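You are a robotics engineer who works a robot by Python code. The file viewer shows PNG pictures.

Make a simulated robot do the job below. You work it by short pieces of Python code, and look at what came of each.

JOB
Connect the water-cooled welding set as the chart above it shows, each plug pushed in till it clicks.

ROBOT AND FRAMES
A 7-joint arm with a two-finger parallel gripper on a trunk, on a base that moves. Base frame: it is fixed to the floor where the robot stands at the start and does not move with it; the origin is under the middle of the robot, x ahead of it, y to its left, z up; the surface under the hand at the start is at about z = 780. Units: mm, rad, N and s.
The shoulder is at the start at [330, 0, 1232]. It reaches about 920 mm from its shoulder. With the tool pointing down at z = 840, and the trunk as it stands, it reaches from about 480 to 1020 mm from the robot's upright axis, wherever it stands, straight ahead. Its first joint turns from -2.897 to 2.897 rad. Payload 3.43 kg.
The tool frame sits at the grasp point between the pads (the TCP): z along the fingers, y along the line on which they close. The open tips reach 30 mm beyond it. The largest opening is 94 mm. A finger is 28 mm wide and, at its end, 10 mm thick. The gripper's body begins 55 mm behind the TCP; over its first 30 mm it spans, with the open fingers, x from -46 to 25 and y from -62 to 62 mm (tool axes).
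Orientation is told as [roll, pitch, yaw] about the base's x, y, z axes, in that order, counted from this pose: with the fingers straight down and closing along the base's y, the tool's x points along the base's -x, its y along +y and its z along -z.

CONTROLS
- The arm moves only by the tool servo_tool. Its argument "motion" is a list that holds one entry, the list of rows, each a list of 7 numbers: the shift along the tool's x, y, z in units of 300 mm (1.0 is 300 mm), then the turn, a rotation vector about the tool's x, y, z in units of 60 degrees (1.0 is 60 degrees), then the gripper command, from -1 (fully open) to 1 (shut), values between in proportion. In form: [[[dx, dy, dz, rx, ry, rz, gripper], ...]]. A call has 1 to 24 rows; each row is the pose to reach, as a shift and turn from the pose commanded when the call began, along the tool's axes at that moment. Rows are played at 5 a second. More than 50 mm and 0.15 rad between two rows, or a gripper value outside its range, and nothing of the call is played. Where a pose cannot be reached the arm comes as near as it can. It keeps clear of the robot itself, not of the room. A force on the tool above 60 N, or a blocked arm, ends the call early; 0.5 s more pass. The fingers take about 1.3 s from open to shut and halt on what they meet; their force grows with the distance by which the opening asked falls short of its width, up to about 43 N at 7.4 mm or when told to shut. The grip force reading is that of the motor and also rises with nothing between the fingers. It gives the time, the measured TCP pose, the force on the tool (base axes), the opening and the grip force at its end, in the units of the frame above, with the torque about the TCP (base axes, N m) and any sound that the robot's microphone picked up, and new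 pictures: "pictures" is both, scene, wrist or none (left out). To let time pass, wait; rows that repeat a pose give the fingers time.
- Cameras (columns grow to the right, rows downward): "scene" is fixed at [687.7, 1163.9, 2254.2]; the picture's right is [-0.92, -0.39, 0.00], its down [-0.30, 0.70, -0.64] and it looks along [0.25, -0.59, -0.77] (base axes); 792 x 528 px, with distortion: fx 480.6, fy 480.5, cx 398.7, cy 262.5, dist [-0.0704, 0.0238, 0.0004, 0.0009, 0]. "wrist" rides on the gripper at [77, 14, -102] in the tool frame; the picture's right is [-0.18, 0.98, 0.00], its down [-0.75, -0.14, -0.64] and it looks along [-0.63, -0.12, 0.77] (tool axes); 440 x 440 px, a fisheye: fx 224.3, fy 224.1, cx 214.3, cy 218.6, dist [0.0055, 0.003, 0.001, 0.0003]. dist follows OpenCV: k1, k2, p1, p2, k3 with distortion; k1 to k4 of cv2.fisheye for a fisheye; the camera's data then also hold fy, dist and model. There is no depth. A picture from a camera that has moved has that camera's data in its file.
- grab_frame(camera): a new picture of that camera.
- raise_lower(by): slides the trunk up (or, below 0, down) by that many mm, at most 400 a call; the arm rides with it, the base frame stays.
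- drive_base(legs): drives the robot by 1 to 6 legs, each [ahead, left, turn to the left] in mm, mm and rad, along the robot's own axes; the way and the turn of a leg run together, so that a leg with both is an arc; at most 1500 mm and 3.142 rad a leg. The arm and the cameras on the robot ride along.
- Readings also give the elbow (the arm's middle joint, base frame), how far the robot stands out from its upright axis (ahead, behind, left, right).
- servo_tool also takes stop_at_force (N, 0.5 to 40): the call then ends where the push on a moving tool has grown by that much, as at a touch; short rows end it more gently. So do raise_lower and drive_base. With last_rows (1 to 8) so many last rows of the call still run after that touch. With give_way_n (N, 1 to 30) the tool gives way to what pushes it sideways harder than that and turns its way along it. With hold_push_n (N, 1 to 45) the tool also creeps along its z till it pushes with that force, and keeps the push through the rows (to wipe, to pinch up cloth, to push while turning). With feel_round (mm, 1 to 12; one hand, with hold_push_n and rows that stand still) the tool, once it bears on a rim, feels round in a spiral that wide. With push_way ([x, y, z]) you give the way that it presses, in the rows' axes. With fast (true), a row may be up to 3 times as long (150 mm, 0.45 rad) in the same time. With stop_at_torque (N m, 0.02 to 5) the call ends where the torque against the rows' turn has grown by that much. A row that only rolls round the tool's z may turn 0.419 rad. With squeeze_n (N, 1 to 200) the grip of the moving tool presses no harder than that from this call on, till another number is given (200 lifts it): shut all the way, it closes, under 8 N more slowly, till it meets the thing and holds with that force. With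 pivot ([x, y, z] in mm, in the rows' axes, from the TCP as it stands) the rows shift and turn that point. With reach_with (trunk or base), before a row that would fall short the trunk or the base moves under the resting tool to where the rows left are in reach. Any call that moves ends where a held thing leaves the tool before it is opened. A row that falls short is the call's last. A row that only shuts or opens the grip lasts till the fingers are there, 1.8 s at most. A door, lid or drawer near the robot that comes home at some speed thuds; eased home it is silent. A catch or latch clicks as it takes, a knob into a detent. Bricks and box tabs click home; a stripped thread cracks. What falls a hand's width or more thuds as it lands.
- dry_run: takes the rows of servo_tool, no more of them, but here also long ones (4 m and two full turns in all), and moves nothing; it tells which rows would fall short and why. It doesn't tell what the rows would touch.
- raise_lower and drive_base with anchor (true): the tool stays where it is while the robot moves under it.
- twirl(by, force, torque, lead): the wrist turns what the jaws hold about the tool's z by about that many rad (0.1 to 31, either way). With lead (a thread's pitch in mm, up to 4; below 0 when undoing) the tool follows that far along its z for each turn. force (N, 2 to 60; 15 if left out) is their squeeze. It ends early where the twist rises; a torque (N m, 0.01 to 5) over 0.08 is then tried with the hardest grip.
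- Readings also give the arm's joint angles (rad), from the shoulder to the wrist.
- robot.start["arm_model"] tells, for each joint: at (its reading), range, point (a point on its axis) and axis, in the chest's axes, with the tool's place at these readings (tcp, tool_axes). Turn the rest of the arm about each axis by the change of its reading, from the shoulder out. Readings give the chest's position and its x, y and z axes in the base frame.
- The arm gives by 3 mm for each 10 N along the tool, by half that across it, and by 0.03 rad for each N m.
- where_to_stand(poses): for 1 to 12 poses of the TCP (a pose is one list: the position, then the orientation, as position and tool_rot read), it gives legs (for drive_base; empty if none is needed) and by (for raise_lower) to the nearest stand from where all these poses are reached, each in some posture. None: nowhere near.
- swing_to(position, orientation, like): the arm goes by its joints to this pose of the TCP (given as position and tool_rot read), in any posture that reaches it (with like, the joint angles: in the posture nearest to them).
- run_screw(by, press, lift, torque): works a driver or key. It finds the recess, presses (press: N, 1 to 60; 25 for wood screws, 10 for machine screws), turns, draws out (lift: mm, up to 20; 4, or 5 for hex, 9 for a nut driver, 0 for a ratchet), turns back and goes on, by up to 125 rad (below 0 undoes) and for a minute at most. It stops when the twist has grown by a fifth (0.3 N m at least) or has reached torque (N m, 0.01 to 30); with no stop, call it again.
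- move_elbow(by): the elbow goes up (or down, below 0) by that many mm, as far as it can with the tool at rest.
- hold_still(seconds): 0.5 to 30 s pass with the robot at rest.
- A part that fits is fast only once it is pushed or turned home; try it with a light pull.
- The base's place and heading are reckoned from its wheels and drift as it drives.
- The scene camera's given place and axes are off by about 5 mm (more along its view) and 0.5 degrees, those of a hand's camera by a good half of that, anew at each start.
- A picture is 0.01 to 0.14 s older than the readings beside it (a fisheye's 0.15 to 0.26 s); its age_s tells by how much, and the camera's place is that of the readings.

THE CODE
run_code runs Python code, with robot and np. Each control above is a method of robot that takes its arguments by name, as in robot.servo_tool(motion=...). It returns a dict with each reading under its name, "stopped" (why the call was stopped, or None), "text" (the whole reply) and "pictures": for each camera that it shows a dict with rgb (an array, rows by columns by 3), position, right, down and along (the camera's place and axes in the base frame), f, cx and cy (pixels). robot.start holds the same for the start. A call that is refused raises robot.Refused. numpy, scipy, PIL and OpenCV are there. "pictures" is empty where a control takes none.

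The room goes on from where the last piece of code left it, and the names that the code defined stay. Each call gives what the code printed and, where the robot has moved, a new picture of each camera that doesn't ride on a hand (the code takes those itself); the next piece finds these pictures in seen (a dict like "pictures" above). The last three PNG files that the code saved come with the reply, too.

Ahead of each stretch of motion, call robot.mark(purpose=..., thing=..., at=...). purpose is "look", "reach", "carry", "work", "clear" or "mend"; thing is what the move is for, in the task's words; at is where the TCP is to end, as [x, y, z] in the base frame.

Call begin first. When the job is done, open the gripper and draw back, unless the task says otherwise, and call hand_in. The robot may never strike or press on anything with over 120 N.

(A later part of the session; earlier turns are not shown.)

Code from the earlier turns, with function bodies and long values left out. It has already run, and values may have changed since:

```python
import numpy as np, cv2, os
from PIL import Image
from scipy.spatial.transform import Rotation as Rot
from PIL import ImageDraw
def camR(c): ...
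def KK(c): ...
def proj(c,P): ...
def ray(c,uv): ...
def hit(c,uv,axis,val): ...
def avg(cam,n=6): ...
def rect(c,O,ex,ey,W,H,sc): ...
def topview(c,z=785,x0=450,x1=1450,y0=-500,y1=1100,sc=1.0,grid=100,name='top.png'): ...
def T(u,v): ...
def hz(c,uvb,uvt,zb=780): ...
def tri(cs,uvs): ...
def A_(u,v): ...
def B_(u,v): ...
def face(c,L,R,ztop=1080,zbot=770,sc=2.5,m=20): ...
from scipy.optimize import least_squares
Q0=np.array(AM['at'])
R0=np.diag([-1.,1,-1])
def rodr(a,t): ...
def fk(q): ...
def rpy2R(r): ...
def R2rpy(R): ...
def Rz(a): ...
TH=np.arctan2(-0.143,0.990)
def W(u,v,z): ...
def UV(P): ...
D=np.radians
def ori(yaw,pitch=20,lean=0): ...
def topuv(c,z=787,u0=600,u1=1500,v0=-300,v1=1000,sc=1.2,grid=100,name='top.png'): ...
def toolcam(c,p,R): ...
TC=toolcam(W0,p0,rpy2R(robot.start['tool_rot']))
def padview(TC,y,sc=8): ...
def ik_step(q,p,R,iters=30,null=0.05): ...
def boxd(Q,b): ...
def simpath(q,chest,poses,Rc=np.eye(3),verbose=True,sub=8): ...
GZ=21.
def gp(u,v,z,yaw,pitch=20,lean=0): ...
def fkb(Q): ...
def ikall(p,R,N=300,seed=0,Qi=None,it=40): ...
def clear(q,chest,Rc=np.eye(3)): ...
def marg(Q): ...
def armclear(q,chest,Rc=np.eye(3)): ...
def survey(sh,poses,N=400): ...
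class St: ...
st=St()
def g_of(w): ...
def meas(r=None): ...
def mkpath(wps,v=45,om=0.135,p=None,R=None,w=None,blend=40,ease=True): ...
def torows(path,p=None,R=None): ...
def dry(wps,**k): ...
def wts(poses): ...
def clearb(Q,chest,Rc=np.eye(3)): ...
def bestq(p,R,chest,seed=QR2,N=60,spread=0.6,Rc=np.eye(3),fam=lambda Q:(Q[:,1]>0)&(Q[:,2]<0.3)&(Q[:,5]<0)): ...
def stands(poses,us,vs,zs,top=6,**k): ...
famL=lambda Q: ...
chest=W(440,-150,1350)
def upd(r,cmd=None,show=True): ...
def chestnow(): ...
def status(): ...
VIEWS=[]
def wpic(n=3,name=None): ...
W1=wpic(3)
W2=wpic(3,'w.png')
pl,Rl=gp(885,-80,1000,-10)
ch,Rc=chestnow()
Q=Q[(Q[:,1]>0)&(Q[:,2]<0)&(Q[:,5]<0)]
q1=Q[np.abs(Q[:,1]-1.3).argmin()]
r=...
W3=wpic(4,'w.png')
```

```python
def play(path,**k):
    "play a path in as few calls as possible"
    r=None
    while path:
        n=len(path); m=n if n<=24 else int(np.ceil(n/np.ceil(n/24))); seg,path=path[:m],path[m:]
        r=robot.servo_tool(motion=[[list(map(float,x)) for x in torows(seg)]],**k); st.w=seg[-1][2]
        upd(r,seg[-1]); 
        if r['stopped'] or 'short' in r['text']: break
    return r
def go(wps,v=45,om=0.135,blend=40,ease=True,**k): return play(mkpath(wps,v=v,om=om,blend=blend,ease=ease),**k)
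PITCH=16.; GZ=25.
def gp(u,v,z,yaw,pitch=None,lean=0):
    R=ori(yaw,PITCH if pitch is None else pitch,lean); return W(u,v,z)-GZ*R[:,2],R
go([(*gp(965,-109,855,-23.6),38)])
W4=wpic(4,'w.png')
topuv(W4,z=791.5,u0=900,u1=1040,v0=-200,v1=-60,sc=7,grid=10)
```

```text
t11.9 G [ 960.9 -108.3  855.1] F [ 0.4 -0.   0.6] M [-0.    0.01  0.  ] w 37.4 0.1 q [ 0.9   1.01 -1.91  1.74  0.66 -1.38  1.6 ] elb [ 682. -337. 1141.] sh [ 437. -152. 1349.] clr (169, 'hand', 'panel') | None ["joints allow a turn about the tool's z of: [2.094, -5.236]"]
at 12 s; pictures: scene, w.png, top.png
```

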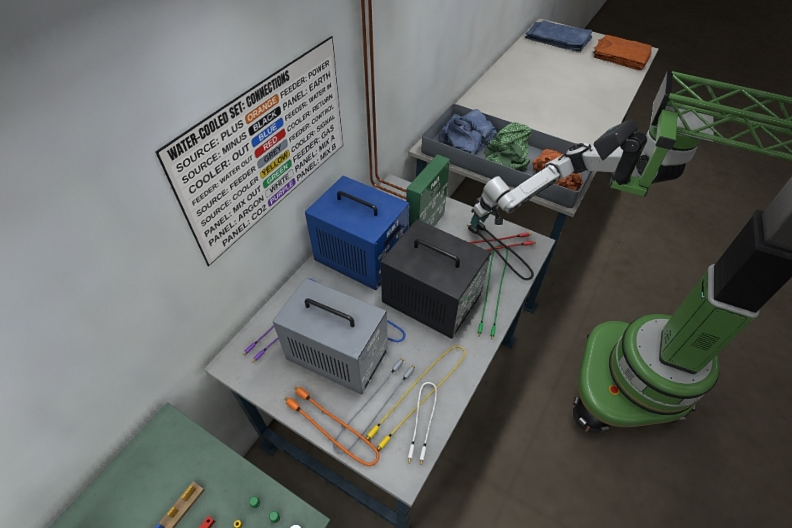

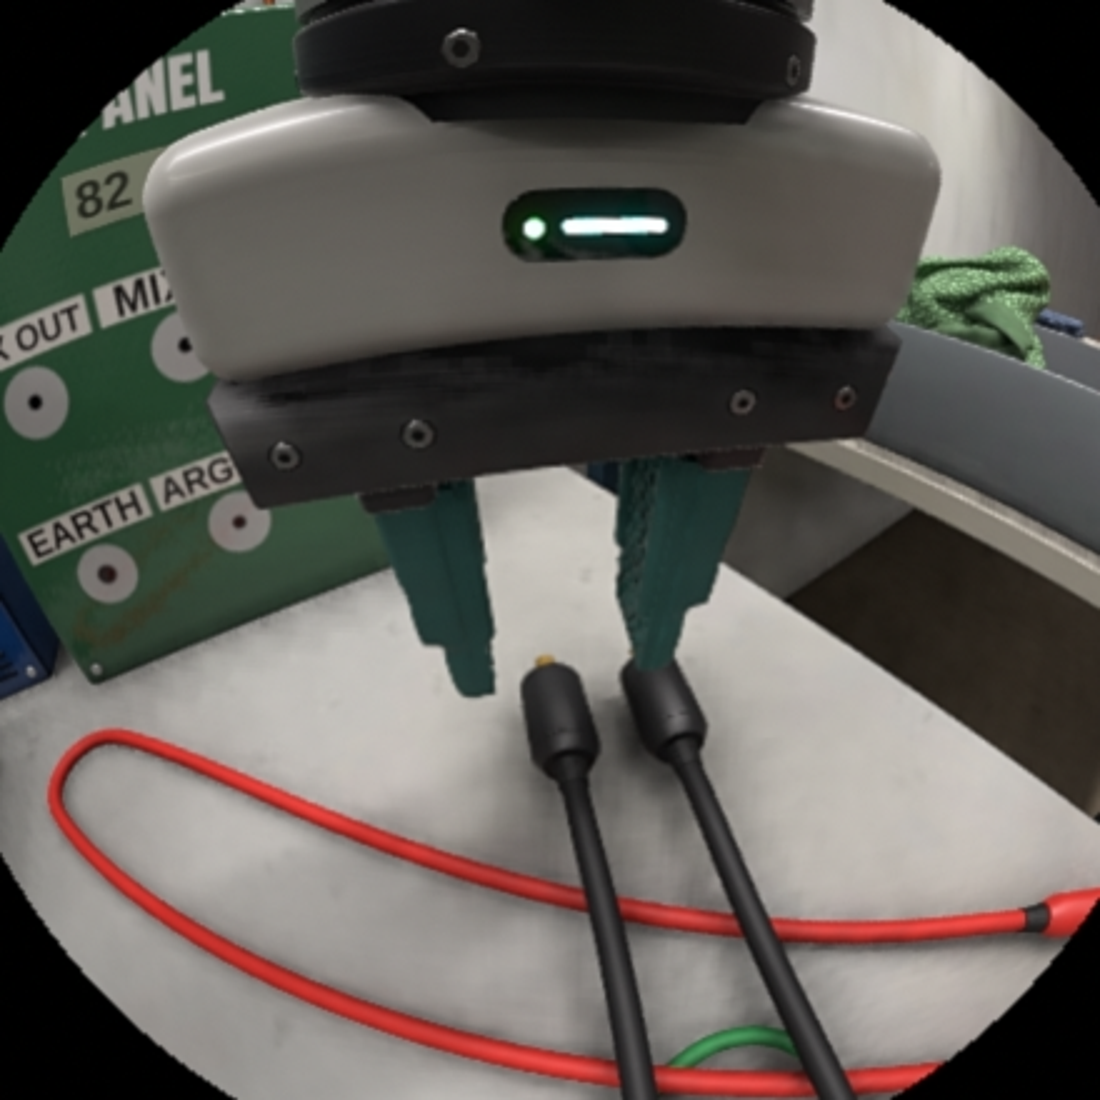

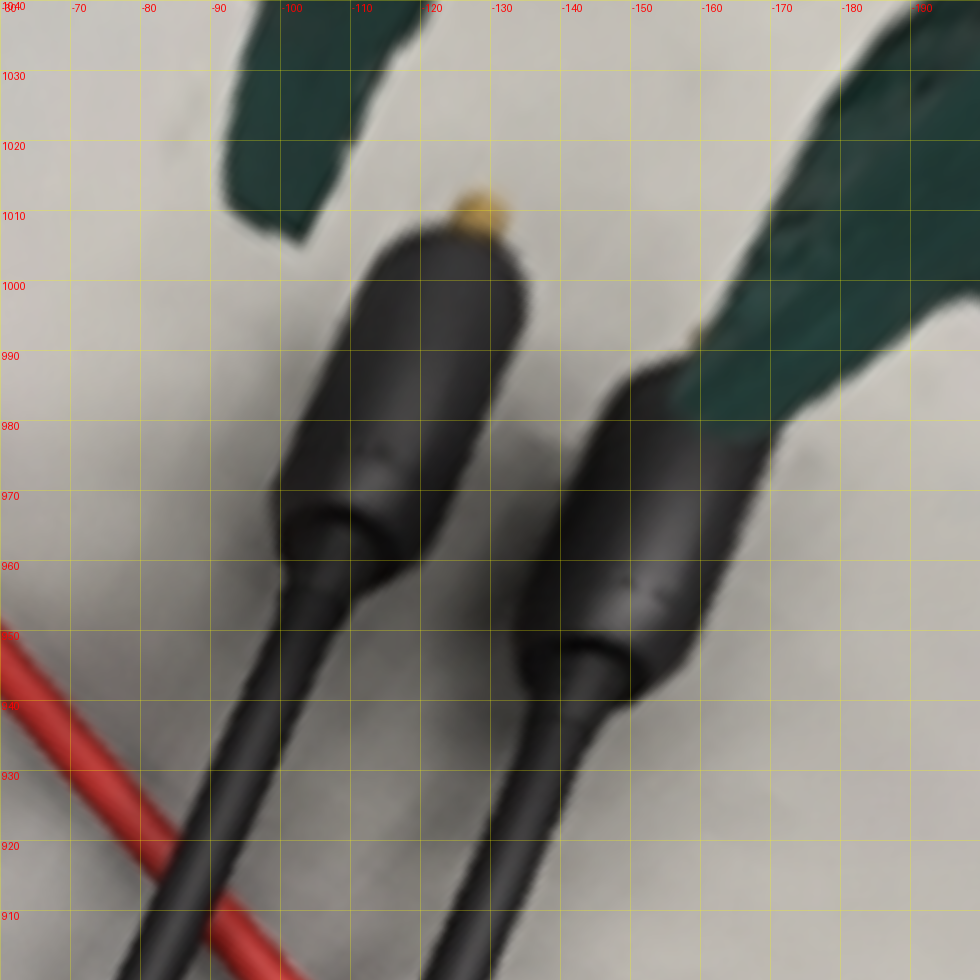

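```python
print(st.r['text']); p,R=meas(); print('cmd-meas',(st.p-p).round(1),Rot.from_matrix(st.R@R.T).as_rotvec().round(4))
for c in VIEWS:
    t=toolcam(c,c['tp'],c['tR']); print(t['position'].round(2),t['along'].round(4),t['right'].round(4))
ch,Rc=chestnow(); pf,Rf,_,_=fk(np.array(st.r['joint angles'])); print('fk',(Rc@pf+ch-p).round(1),Rot.from_matrix(Rc@Rf@R.T).as_rotvec().round(4))
def zoom(c,box,s=8,name=None,gam=1.0,step=10):
    x0,y0,x1,y1=box; a=c['rgb'][y0:y1,x0:x1]; a=(255*(a/255.)**gam).astype(np.uint8)
    im=Image.fromarray(a).resize(((x1-x0)*s,(y1-y0)*s),Image.BICUBIC); d=ImageDraw.Draw(im,'RGBA')
    for x in range(-(-x0//step)*step,x1,step): d.line([((x-x0+.5)*s,0),((x-x0+.5)*s,im.height)],fill=(255,255,0,45)); d.text(((x-x0+.5)*s+2,2),str(x),fill=(255,0,0,255))
    for y in range(-(-y0//step)*step,y1,step): d.line([(0,(y-y0+.5)*s),(im.width,(y-y0+.5)*s)],fill=(255,255,0,45)); d.text((2,(y-y0+.5)*s),str(y),fill=(255,0,0,255))
    if name: im.save(name)
    return im
zoom(W4,(140,120,300,260),9,'a.png',0.7); zoom(W3,(125,140,325,260),8,'b.png',0.7)
```

```text
time_s: 11.9
position: [929.7, -240.9, 879.1]
tool_rot: [-0.002, -0.282, -0.554]
contact_force: [0.4, -0.1, 0.6]
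ft_torque: [0.0, 0.01, 0.0]
grip_width: 37.4
finger_force: 0.1
joint angles: [0.897, 1.012, -1.913, 1.735, 0.665, -1.379, 1.604]
elbow: [626.6, -431.3, 1140.9]
joints allow a turn about the tool's z of: [2.094, -5.236]
trunk travel left (down, up): [-544.0, 66.0]
robot x, y, heading: [79.8, -210.2, -0.002]
stands out: [883.0, 450.0, 348.0, 348.0]
chest position: [410.7, -212.6, 1349.1]
chest axes: [[1.0, -0.0052, -0.0002], [0.0052, 1.0, 0.0001], [0.0002, -0.0001, 1.0]]
cmd-meas [ 3.9 -1.3 -0.1] [ 0.0031  0.0013 -0.0008]
[  77.4   14.3 -103.1] [-0.6305 -0.1201  0.7668] [-0.1856  0.9826  0.0012]
[  75.96   13.59 -102.48] [-0.6331 -0.1153  0.7654] [-0.1834  0.983  -0.0036]
[  75.62   14.03 -101.47] [-0.6296 -0.1181  0.768 ] [-0.1829  0.9831  0.0012]
[  76.77   13.63 -100.04] [-0.629  -0.1171  0.7685] [-1.831e-01  9.831e-01 -2.000e-04]
fk [ 0.7 -2.  -1.2] [0.0007 0.0008 0.0005]
at 12 s; pictures: a.png, b.png
```

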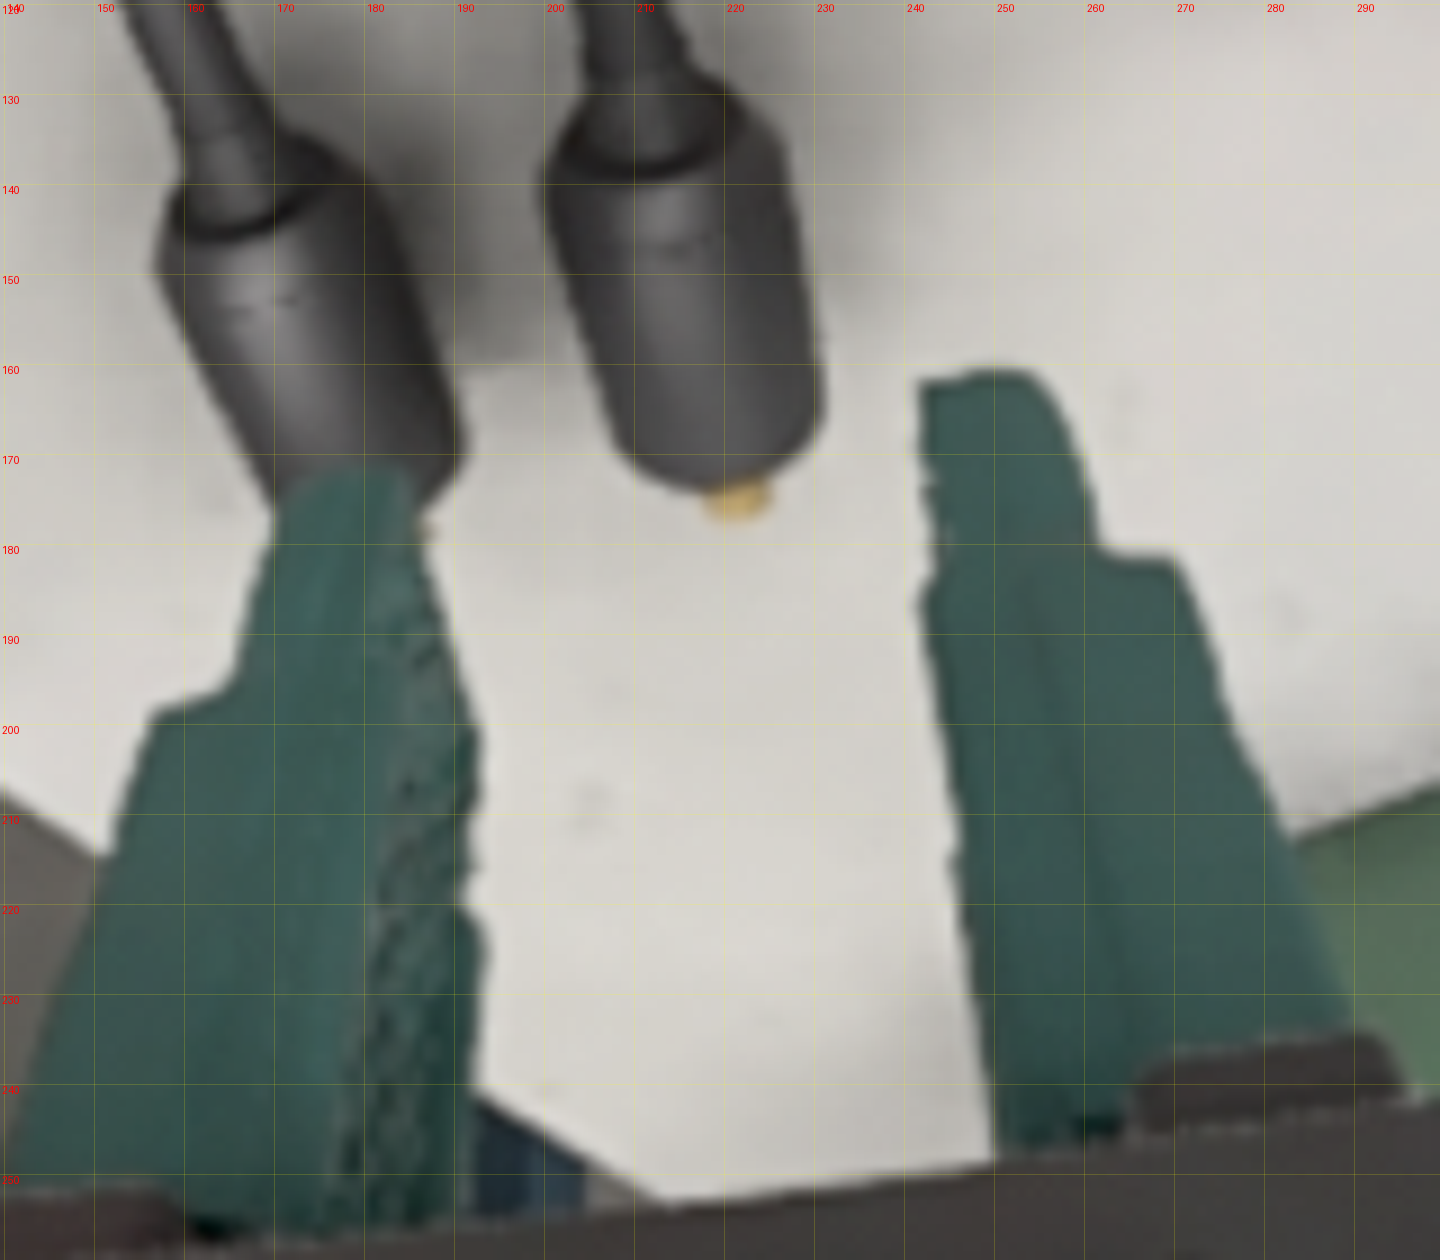

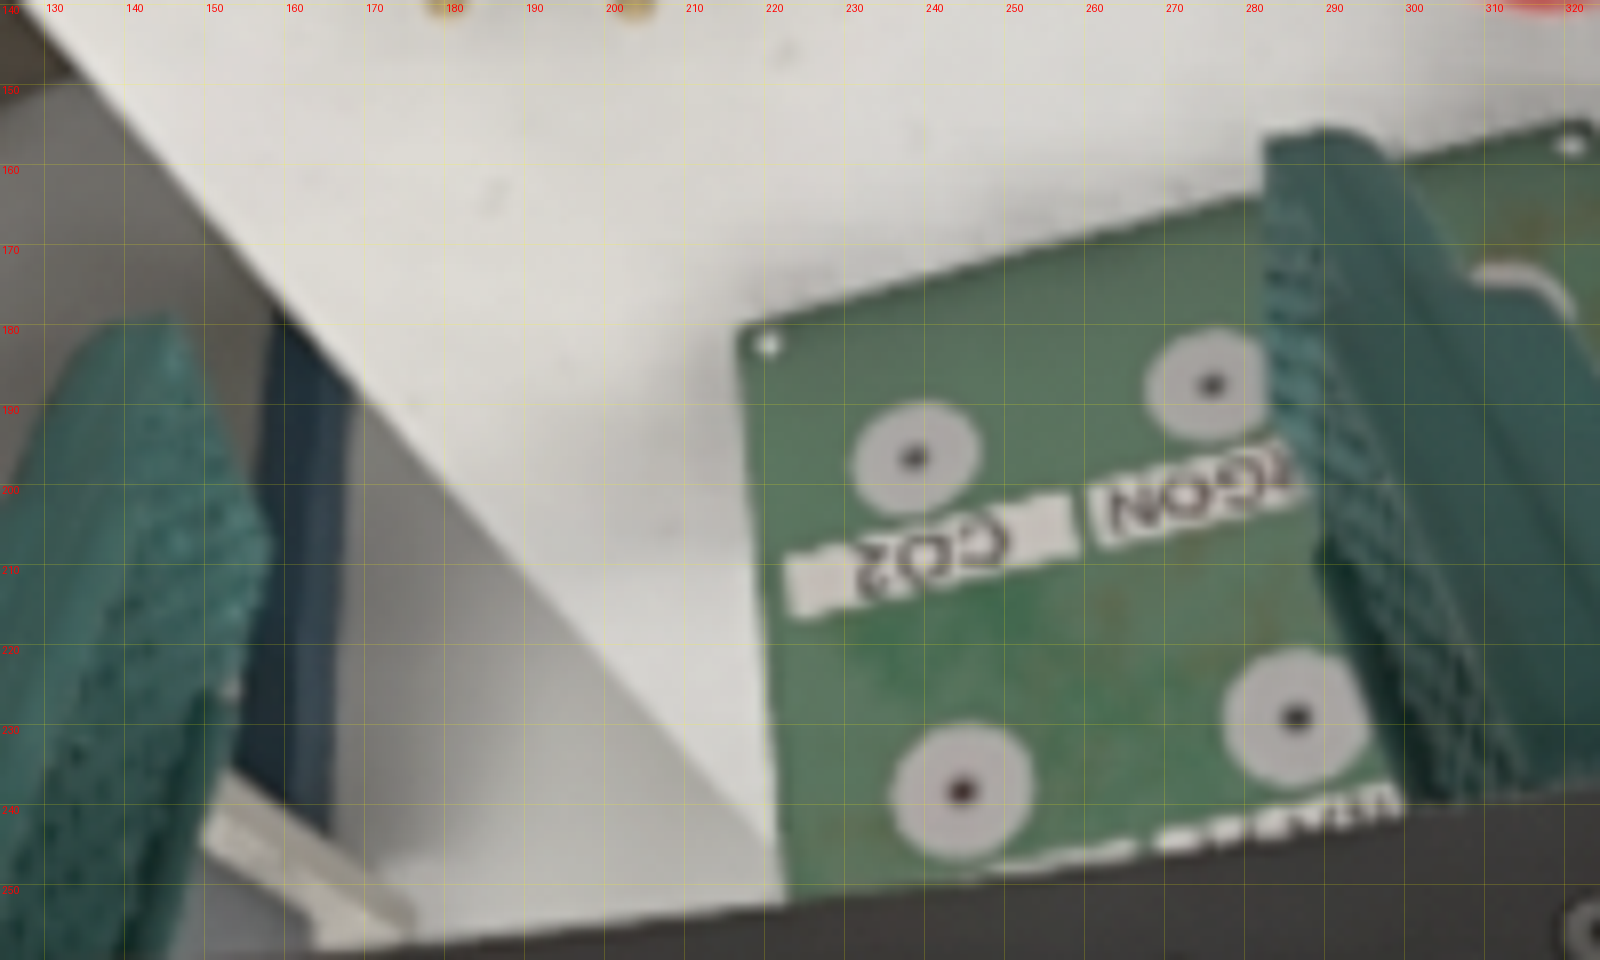

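```python
ts=[toolcam(c,c['tp'],c['tR']) for c in VIEWS]+[TC]
MP=np.array([76.8,14.1,-102.0]); MR=camR(TC)   # nominal mount (rows: right, down, along in tool axes)
print(MR.round(4))
def blob(c,uv,rad=3.2):
    g=c['rgb'].astype(float).mean(2); uv=np.array(uv,float)
    yy,xx=np.mgrid[:440,:440]
    for i in range(5):
        d=np.hypot(xx-uv[0],yy-uv[1]); bg=np.median(g[(d>rad)&(d<rad+1.5)]); w=np.clip(bg-g,0,None)*np.clip(rad+.5-d,0,1)
        uv=np.array([(w*xx).sum(),(w*yy).sum()])/w.sum()
    return uv
def flip(u,v): return np.array([439-((u+.5)/2.5-.5),439-((v+.5)/2.5-.5)])
obs3={'ARGON':blob(W3,(276,187.5)),'CO2':blob(W3,(238.8,196.7)),'MIXA':blob(W3,(286.5,229.2)),'MIXB':blob(W3,(244.8,238.3))}
obs4={'ARGON':blob(W4,flip(239,522),4.5),'EARTH':blob(W4,flip(107,574),6),'MIXOUT':blob(W4,flip(35,402),5)}
print(obs3,obs4)
tips=[((146.0,178.6),1,-46.95),((158.3,207.5),-1,-46.95),((282.4,156.3),1,46.95),((241.7,161.6),1,18.7),((192.8,201.5),-1,-18.7)]
def mountcam(x,base=TC):
    c=dict(base); Rm=Rot.from_rotvec(x[3:6]).as_matrix()@MR
    c['position']=MP+x[:3]; c['right'],c['down'],c['along']=Rm; return c
def corr(c,x):
    "camera c with the mount correction x"
    Rt=camR(c).T@MR; pt=c['position']-Rt@MP; m=mountcam(x); o=dict(c)
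    o['position']=pt+Rt@m['position']
    for k in('right','down','along'): o[k]=Rt@m[k]
    o['tp2'],o['tR2']=pt,Rt
    return o
lay={'EARTH':(1,0),'ARGON':(0,0),'CO2':(-1,0),'MIXOUT':(1,1),'MIXA':(0,1),'MIXB':(-1,1)}
def res(x):
    m=mountcam(x); out=[]
    for uv,sx,y in tips: out+=list((proj(m,[sx*x[6],y+np.sign(y)*x[7],30+x[8]])-uv)/0.5)
    out+=list(x[:3]/2)+list(x[3:6]/0.005)+[(x[6]-13.5)/1,x[7]/0.5,x[8]/0.5]
    for c,ob in((W3,obs3),(W4,obs4)):
        cc=corr(c,x)
        for k,uv in ob.items():
            a,b=lay[k]; out+=list((proj(cc,W(x[9]-a*x[12]*x[14],x[10]+a*x[12],x[11]+b*x[13]))-uv)/0.4)
    out+=[x[14]/0.01]
    return np.array(out)
s=least_squares(res,np.r_[np.zeros(6),13.5,0,0,1140,-42,833,76,92,0]); print(s.x.round(3)); print(s.fun.round(1)); XM=s.x[:6].copy()
```

```text
[[-1.830e-01  9.831e-01 -7.000e-04]
 [-7.533e-01 -1.407e-01 -6.424e-01]
 [-6.317e-01 -1.171e-01  7.663e-01]]
{'ARGON': array([276.10049623, 187.66471722]), 'CO2': array([238.88662339, 196.77512977]), 'MIXA': array([286.577206  , 229.35347091]), 'MIXB': array([244.86324598, 238.46553227])} {'ARGON': array([343.79960902, 230.64831154]), 'EARTH': array([396.5105351 , 209.76303234]), 'MIXOUT': array([425.38127674, 278.49816595])}
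[ 2.197000e+00 -3.630000e-01 -1.594000e+00  3.000000e-03  1.000000e-03
  2.000000e-03  1.302700e+01  5.010000e-01  1.040000e-01  1.125278e+03
 -3.189900e+01  8.400820e+02  7.360100e+01  8.877500e+01 -4.000000e-03]
[ 0.2 -0.  -1.  -0.2  0.9 -0.2 -1.2  0.1  1.1  0.3  1.1 -0.2 -0.8  0.6
  0.2  0.4 -0.5  1.   0.2 -0.2  0.5  0.2  0.1 -0.4  0.1  0.2 -0.3 -0.
  0.  -0.1 -0.3  0.3  0.  -0.4]
at 12 s; pictures: none, as the robot has not moved
```

```python
def res2(x):
    out=list(res(x[:15])); return np.r_[out,(x[12]-75)/0.1,(x[13]-90)/0.3]
def resp(x):
    m=mountcam(x); out=[]
    for uv,sx,y in tips: out+=list((proj(m,[sx*x[6],y+np.sign(y)*x[7],30+x[8]])-uv)/0.5)
    out+=list(x[:3]/2)+list(x[3:6]/0.005)+[(x[6]-13.5)/1,x[7]/0.5,x[8]/0.5]
    for i,(c,ob) in enumerate(((W3,obs3),(W4,obs4))):
        cc=corr(c,x); e=x[15+6*i:21+6*i]; cc['position']=cc['position']+e[:3]
        for k in('right','down','along'): cc[k]=Rot.from_rotvec(e[3:]).apply(cc[k])
        out+=list(e[:3]/0.7)+list(e[3:]/0.002)
        for k,uv in ob.items():
            a,b=lay[k]; out+=list((proj(cc,W(x[9]-a*x[12]*x[14],x[10]+a*x[12],x[11]+b*x[13]))-uv)/0.2)
    out+=[x[14]/0.01,(x[12]-75)/0.1,(x[13]-90)/0.3]
    return np.array(out)
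s=least_squares(resp,np.r_[s.x,np.zeros(12)]); np.set_printoptions(suppress=True,linewidth=160); print(s.x.round(3)); print(s.fun.round(1)); XM=s.x[:6].copy()
def cyl_pts(P,a,r,s0,s1,n=48):
    a=a/np.linalg.norm(a); b=np.cross(a,[0,0,1.]); b=b/np.linalg.norm(b) if np.linalg.norm(b)>1e-3 else np.array([0,1.,0]); c=np.cross(a,b); t=np.linspace(0,2*np.pi,n,endpoint=False)[:,None]
    ring=r*(np.cos(t)*b+np.sin(t)*c); return P+a*s0+ring,P+a*s1+ring
def drawplug(c,P,a,dim,box,s=8,name=None,gam=0.7,im=None):
    "P: centre of the front shoulder; dim=(r,len,pin r,pin len)"
    im=im or zoom(c,box,s,gam=gam); d=ImageDraw.Draw(im,'RGBA')
    for r,s0,s1,col in[(dim[0],-dim[1],0,(0,255,255,220)),(dim[2],0,dim[3],(255,0,255,220))]:
        A,B=cyl_pts(P,a,r,s0,s1); a2=(proj(c,A)-box[:2]+.5)*s; b2=(proj(c,B)-box[:2]+.5)*s
        h=cv2.convexHull(np.r_[a2,b2].astype(np.float32))[:,0]; d.line([tuple(x) for x in np.r_[h,h[:1]]],fill=col)
        if s0<0: d.line([tuple(x) for x in np.r_[a2,a2[:1]]],fill=(0,255,255,90))
    if name: im.save(name)
    return im
def dirv(yaw,pit=0): return W(np.cos(D(yaw))*np.cos(D(pit)),np.sin(D(yaw))*np.cos(D(pit)),np.sin(D(pit)))
C3=corr(W3,XM); C4=corr(W4,XM)
for c in (C3,C4): print(UV(c['tp2']+GZ*c['tR2'][:,2]).round(1))
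# red plugs seen from above in W3 give the plug's proportions
zoom(W3,(55,0,135,70),14,'b.png',0.8)
P=W(994.5,-121.8,792); a=dirv(-23.5); dim=(12,33,4,15)
i1=drawplug(C4,P,a,dim,(180,115,250,190),12); i2=drawplug(C3,P,a,dim,(185,100,227,145),20)
Image.fromarray(np.hstack([np.array(i1),np.array(i2)])).save('a.png')
```

```text
[   2.267   -0.323   -1.478    0.004    0.001    0.002   13.031    0.488    0.099 1129.823  -31.595  837.682   74.983   90.078   -0.002    0.103   -0.058
    0.264    0.      -0.001   -0.      -0.103    0.058   -0.264   -0.001    0.001    0.   ]
[ 0.2 -0.1 -1.  -0.3  0.9 -0.2 -1.2  0.1  1.1  0.3  1.1 -0.2 -0.7  0.8  0.2  0.4 -0.5  1.   0.2  0.1 -0.1  0.4  0.  -0.5 -0.1  0.2  0.3 -0.1 -0.2  0.1  0.2
 -0.2 -0.1 -0.1  0.1 -0.4 -0.3  0.3  0.2 -0.2  0.4  0.1 -0.2  0.1 -0.3 -0.2 -0.2  0.3]
[886.5 -79.8 995.8]
[ 961.  -108.8  852.8]
at 12 s; pictures: b.png, a.png
```

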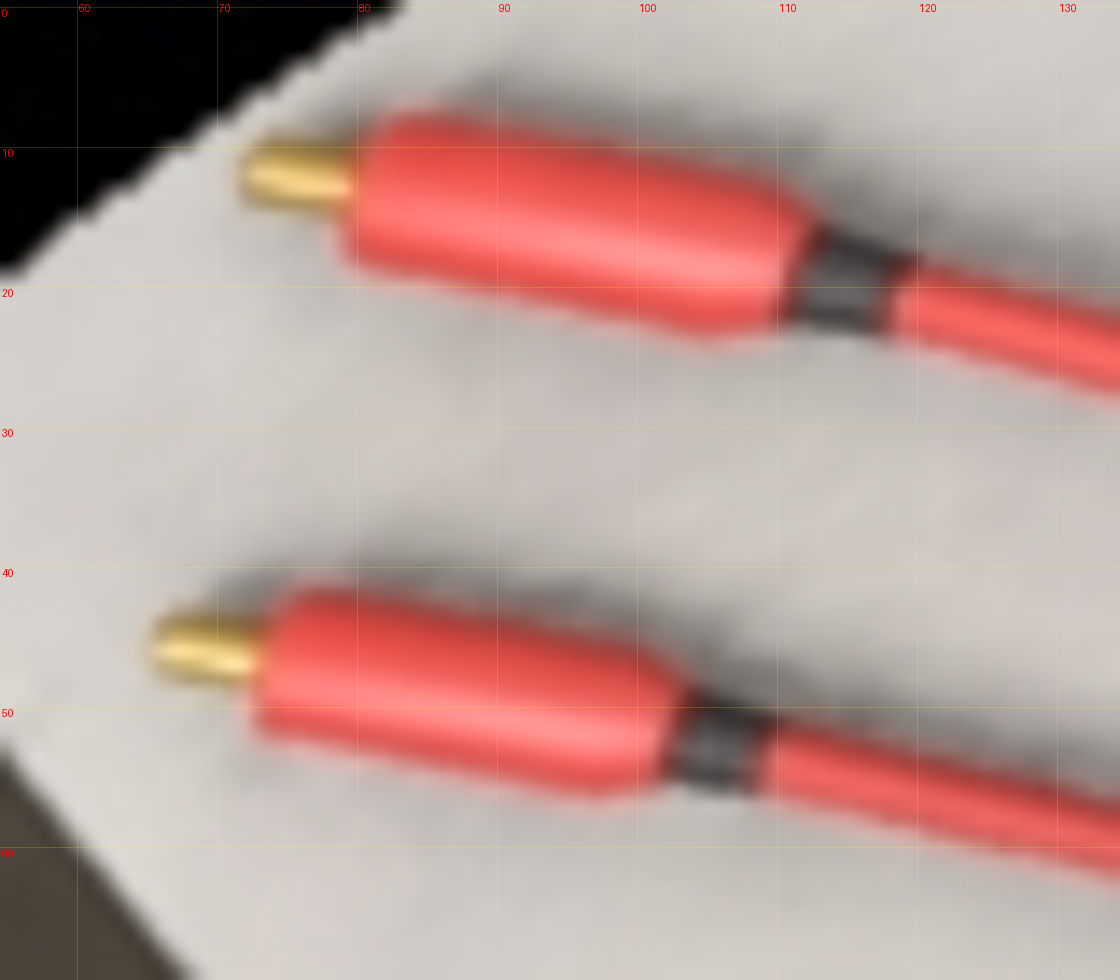

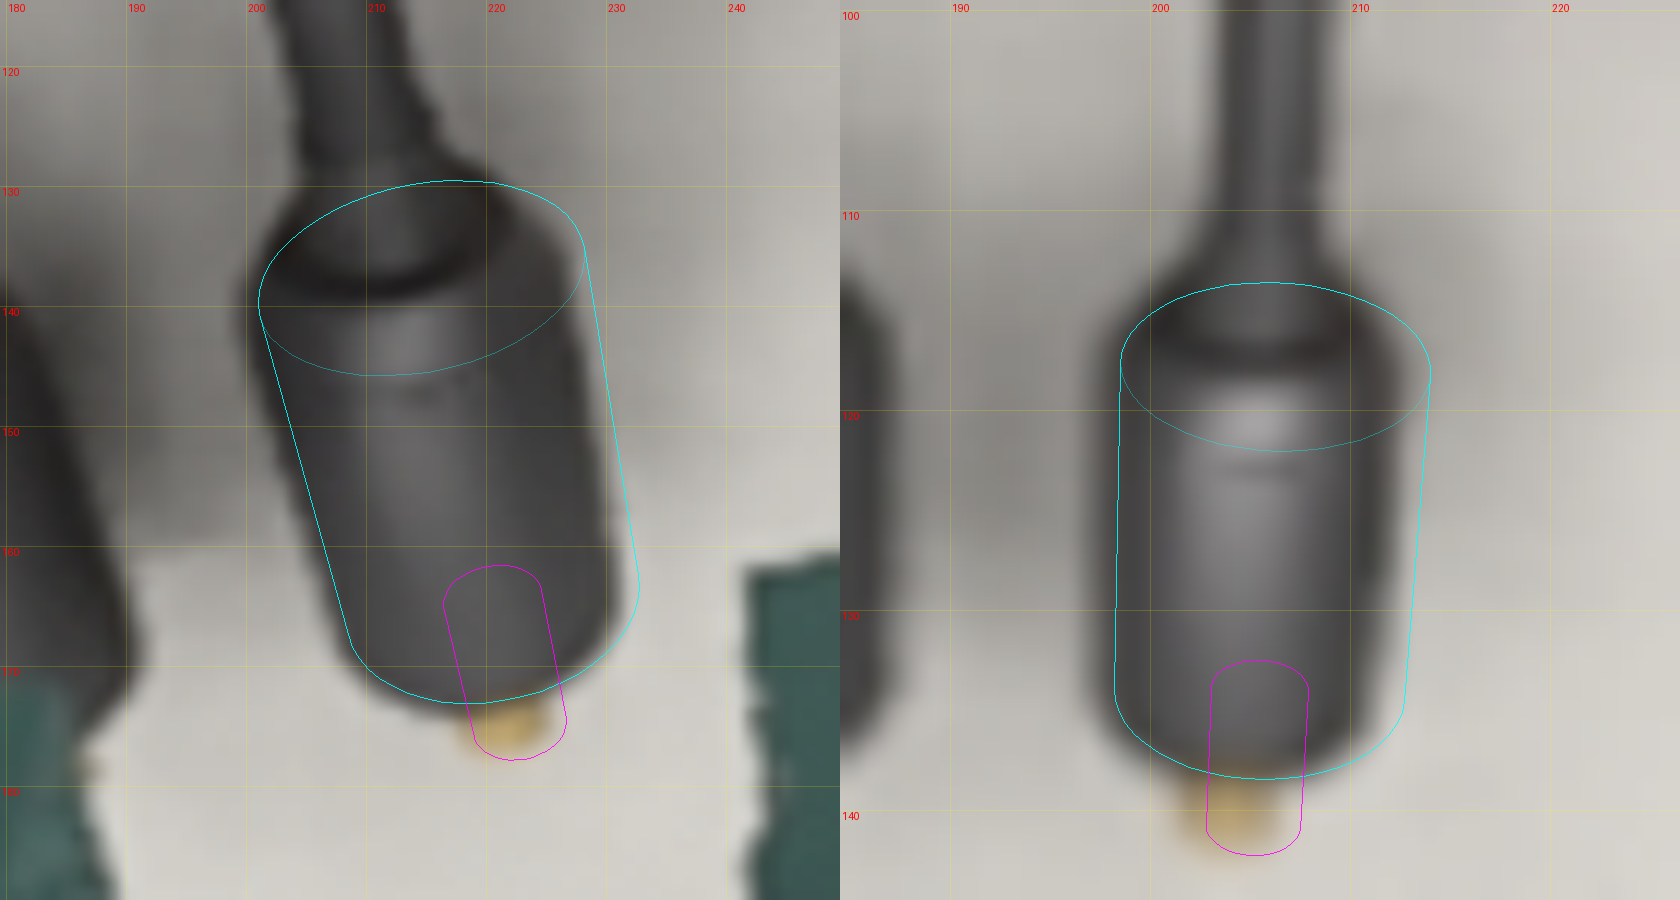

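```python
PITCH=22.; ZT=780.; BACK=30.
def tp(u,v,z,yaw=0,r=12,lean=0,pit=0,back=None):
    "TCP pose that has the held plug's front shoulder at (u,v,z)"
    R=Rz(TH+D(yaw))@rodr([0,1,0],-D(pit))@rodr([1,0,0],D(lean)); off=np.array([-(BACK if back is None else back),0,34.6-r])
    return W(u,v,z)+R@off, R@rodr([0,1,0],-D(PITCH))@R0
st.rad=12
def shoulder(p=None,R=None):
    if p is None: p,R=meas()
    Rp=R@R0@rodr([0,1,0],D(PITCH)); return p-Rp@np.array([-BACK,0,34.6-st.rad])
def status():
    r=st.r; p,R=meas(); q=np.array(r['joint angles']); ch,Rc=chestnow(); c=clear(q,ch,Rc)
    ex=[l for l in r['text'].split('\n') if l.split(':')[0] not in ('time_s','position','tool_rot','contact_force','ft_torque','grip_width','finger_force','joint angles','elbow','trunk travel left (down, up)','robot x, y, heading','stands out','chest position','chest axes') and not l.startswith('joints allow')]
    print(f"t{r['time_s']} S",UV(shoulder()).round(1),'F',UV(r['contact_force']).round(1),'M',UV(r['ft_torque']).round(2),'w',r['grip_width'],r['finger_force'],'q',q.round(2),'elb',UV(r['elbow']).round(),'sh',UV(ch).round(),'clr',min((v[0],k,v[1]) for k,v in c.items() if k not in('body','hand')),'|',r['stopped'] or '',ex or '')
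def upd(r,cmd=None,show=True):
    st.r=r; p,R=meas(r); st.log.append(r['text'])
    if cmd is None or r['stopped'] or np.linalg.norm(cmd[0]-p)>8: st.p,st.R=p,R
    else: st.p,st.R=cmd[0],cmd[1]
    if show: status()
    return r
def wpic(n=3,name=None):
    c=corr(avg('wrist',n),XM); c['tp'],c['tR']=meas(); c['w']=st.r['grip_width']; c['base']=tuple(st.r['robot x, y, heading']); VIEWS.append(c)
    if name: Image.fromarray(c['rgb'][::-1,::-1]).resize((1100,1100),Image.BICUBIC).save(name)
    return c
def sync(c):
    "count the next rows from the best estimate of the present pose"
    st.p=(c['tp2']+c['tp'])/2; st.R=Rot.from_matrix([c['tR2'],c['tR']]).mean().as_matrix()
C4['tp'],C4['tR']=W4['tp'],W4['tR']; sync(C4)
go([(*tp(994.3,-123.3,825,-23.5),35),(*tp(994.3,-123.3,800,-23.5),35)],v=30,blend=10)
r=go([(*tp(994.3,-123.3,787,-23.5),35)],v=2,ease=False,stop_at_force=3); print(r['text'])
c=wpic(3,'w.png'); print(UV(shoulder(c['tp2'],c['tR2'])).round(1))
```

```text
t13.1 S [ 997.6 -122.3  800.9] F [-0.1  0.5  0.4] M [-0.01  0.01  0.06] w 35.5 0.0 q [ 0.86  0.94 -1.98  1.57  0.5  -1.24  1.64] elb [ 678. -316. 1116.] sh [ 437. -152. 1348.] clr (174, 'fore', 'feeder') |  
t15.1 S [ 997.7 -122.6  790.3] F [-0.1  1.2  0.8] M [-0.02  0.03 -0.03] w 35.5 0.0 q [ 0.85  0.94 -1.99  1.53  0.5  -1.21  1.65] elb [ 679. -314. 1118.] sh [ 437. -151. 1349.] clr (174, 'fore', 'feeder') | stopped in row 7: the force on the tool changed by as much as was asked; the commanded pose now lies on the row's line, as far along as the tool got ["stopped in row 7: the force on the tool changed by as much as was asked; the commanded pose now lies on the row's line, as far along as the tool got"]
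time_s: 15.1
position: [944.4, -248.4, 813.0]
tool_rot: [0.005, -0.379, -0.555]
contact_force: [0.1, 1.2, 0.8]
ft_torque: [-0.02, 0.03, -0.03]
grip_width: 35.5
finger_force: 0.0
joint angles: [0.846, 0.939, -1.991, 1.534, 0.501, -1.21, 1.648]
elbow: [626.8, -408.3, 1118.3]
joints allow a turn about the tool's z of: [1.92, -5.236]
trunk travel left (down, up): [-543.0, 67.0]
robot x, y, heading: [79.9, -210.2, -0.002]
stands out: [900.0, 450.0, 348.0, 348.0]
chest position: [411.1, -212.1, 1348.8]
chest axes: [[1.0, -0.0051, -0.0002], [0.0051, 1.0, 0.0], [0.0002, 0.0, 1.0]]
stopped in row 7: the force on the tool changed by as much as was asked; the commanded pose now lies on the row's line, as far along as the tool got
[ 998.5 -122.3  790.5]
at 15 s; pictures: scene, w.png
```

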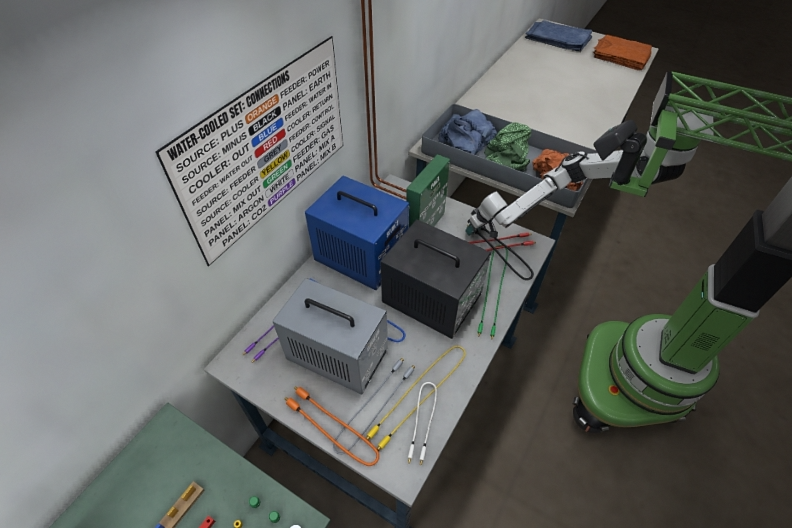

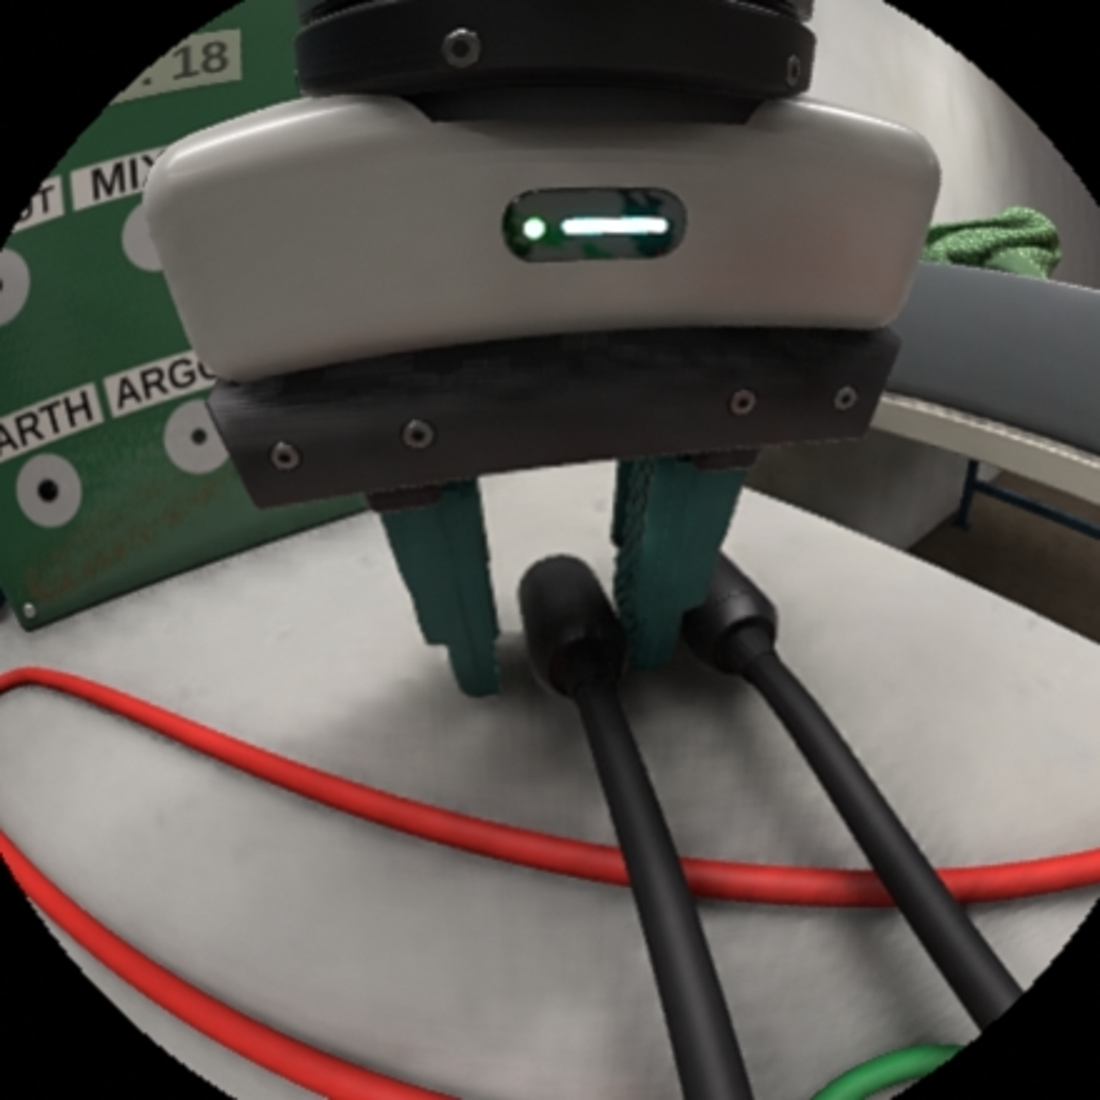

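```python
sync(c)
p1,R1=tp(994.3,-123.6,791.7,-23.5)
play([(p1,R1,30),(p1,R1,0),(p1,R1,0),(p1,R1,0)])
c=wpic(3); print(UV(shoulder(c['tp2'],c['tR2'])).round(1))
def plugdir(R): return (R@R0@rodr([0,1,0],D(PITCH)))[:,0]
DIM={'big':(12,33,4,13)}
def inhand(c,dim,ds=0,dz=0,dy=0,pit=0,name=None,box=(170,140,260,250),s=9,im=None):
    p,R=c['tp2'],c['tR2']; Rp=R@R0@rodr([0,1,0],D(PITCH)); P=shoulder(p,R)+Rp@[ds,dy,dz]
    return drawplug(c,P,Rp@[np.cos(D(pit)),0,np.sin(D(pit))],dim,box,s,name,im=im)
i1=inhand(c,DIM['big'])
robot.mark(purpose='carry',thing='black plug to PANEL: EARTH',at=[float(x) for x in tp(1130,43,837)[0]])
go([(*tp(996,-122,830,-22),0),(*tp(1020,-40,885,-8),0)],v=35,blend=25)
c2=wpic(4,'w.png'); i2=inhand(c2,DIM['big'])
Image.fromarray(np.hstack([np.array(i1),np.array(i2)])).save('a.png')
```

```text
t16.8 S [ 994.2 -124.7  791.8] F [ 0.6 -0.6 -0.5] M [ 0.    0.   -0.01] w 23.5 42.6 q [ 0.86  0.94 -2.    1.55  0.48 -1.22  1.66] elb [ 673. -316. 1116.] sh [ 437. -151. 1349.] clr (175, 'fore', 'feeder') |  ['mean force: [0.16, -0.1, -0.11]']
[ 994.2 -123.5  791.4]
t18.3 S [1019.6  -40.   887.7] F [ 0.  -0.2 -0.5] M [ 0.04 -0.04 -0.02] w 23.5 42.8 q [ 0.73  1.09 -1.89  1.71  0.65 -1.3   1.48] elb [ 724. -304. 1168.] sh [ 437. -151. 1349.] clr (134, 'fore', 'feeder') |
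at 18 s; pictures: scene, w.png, a.png
```

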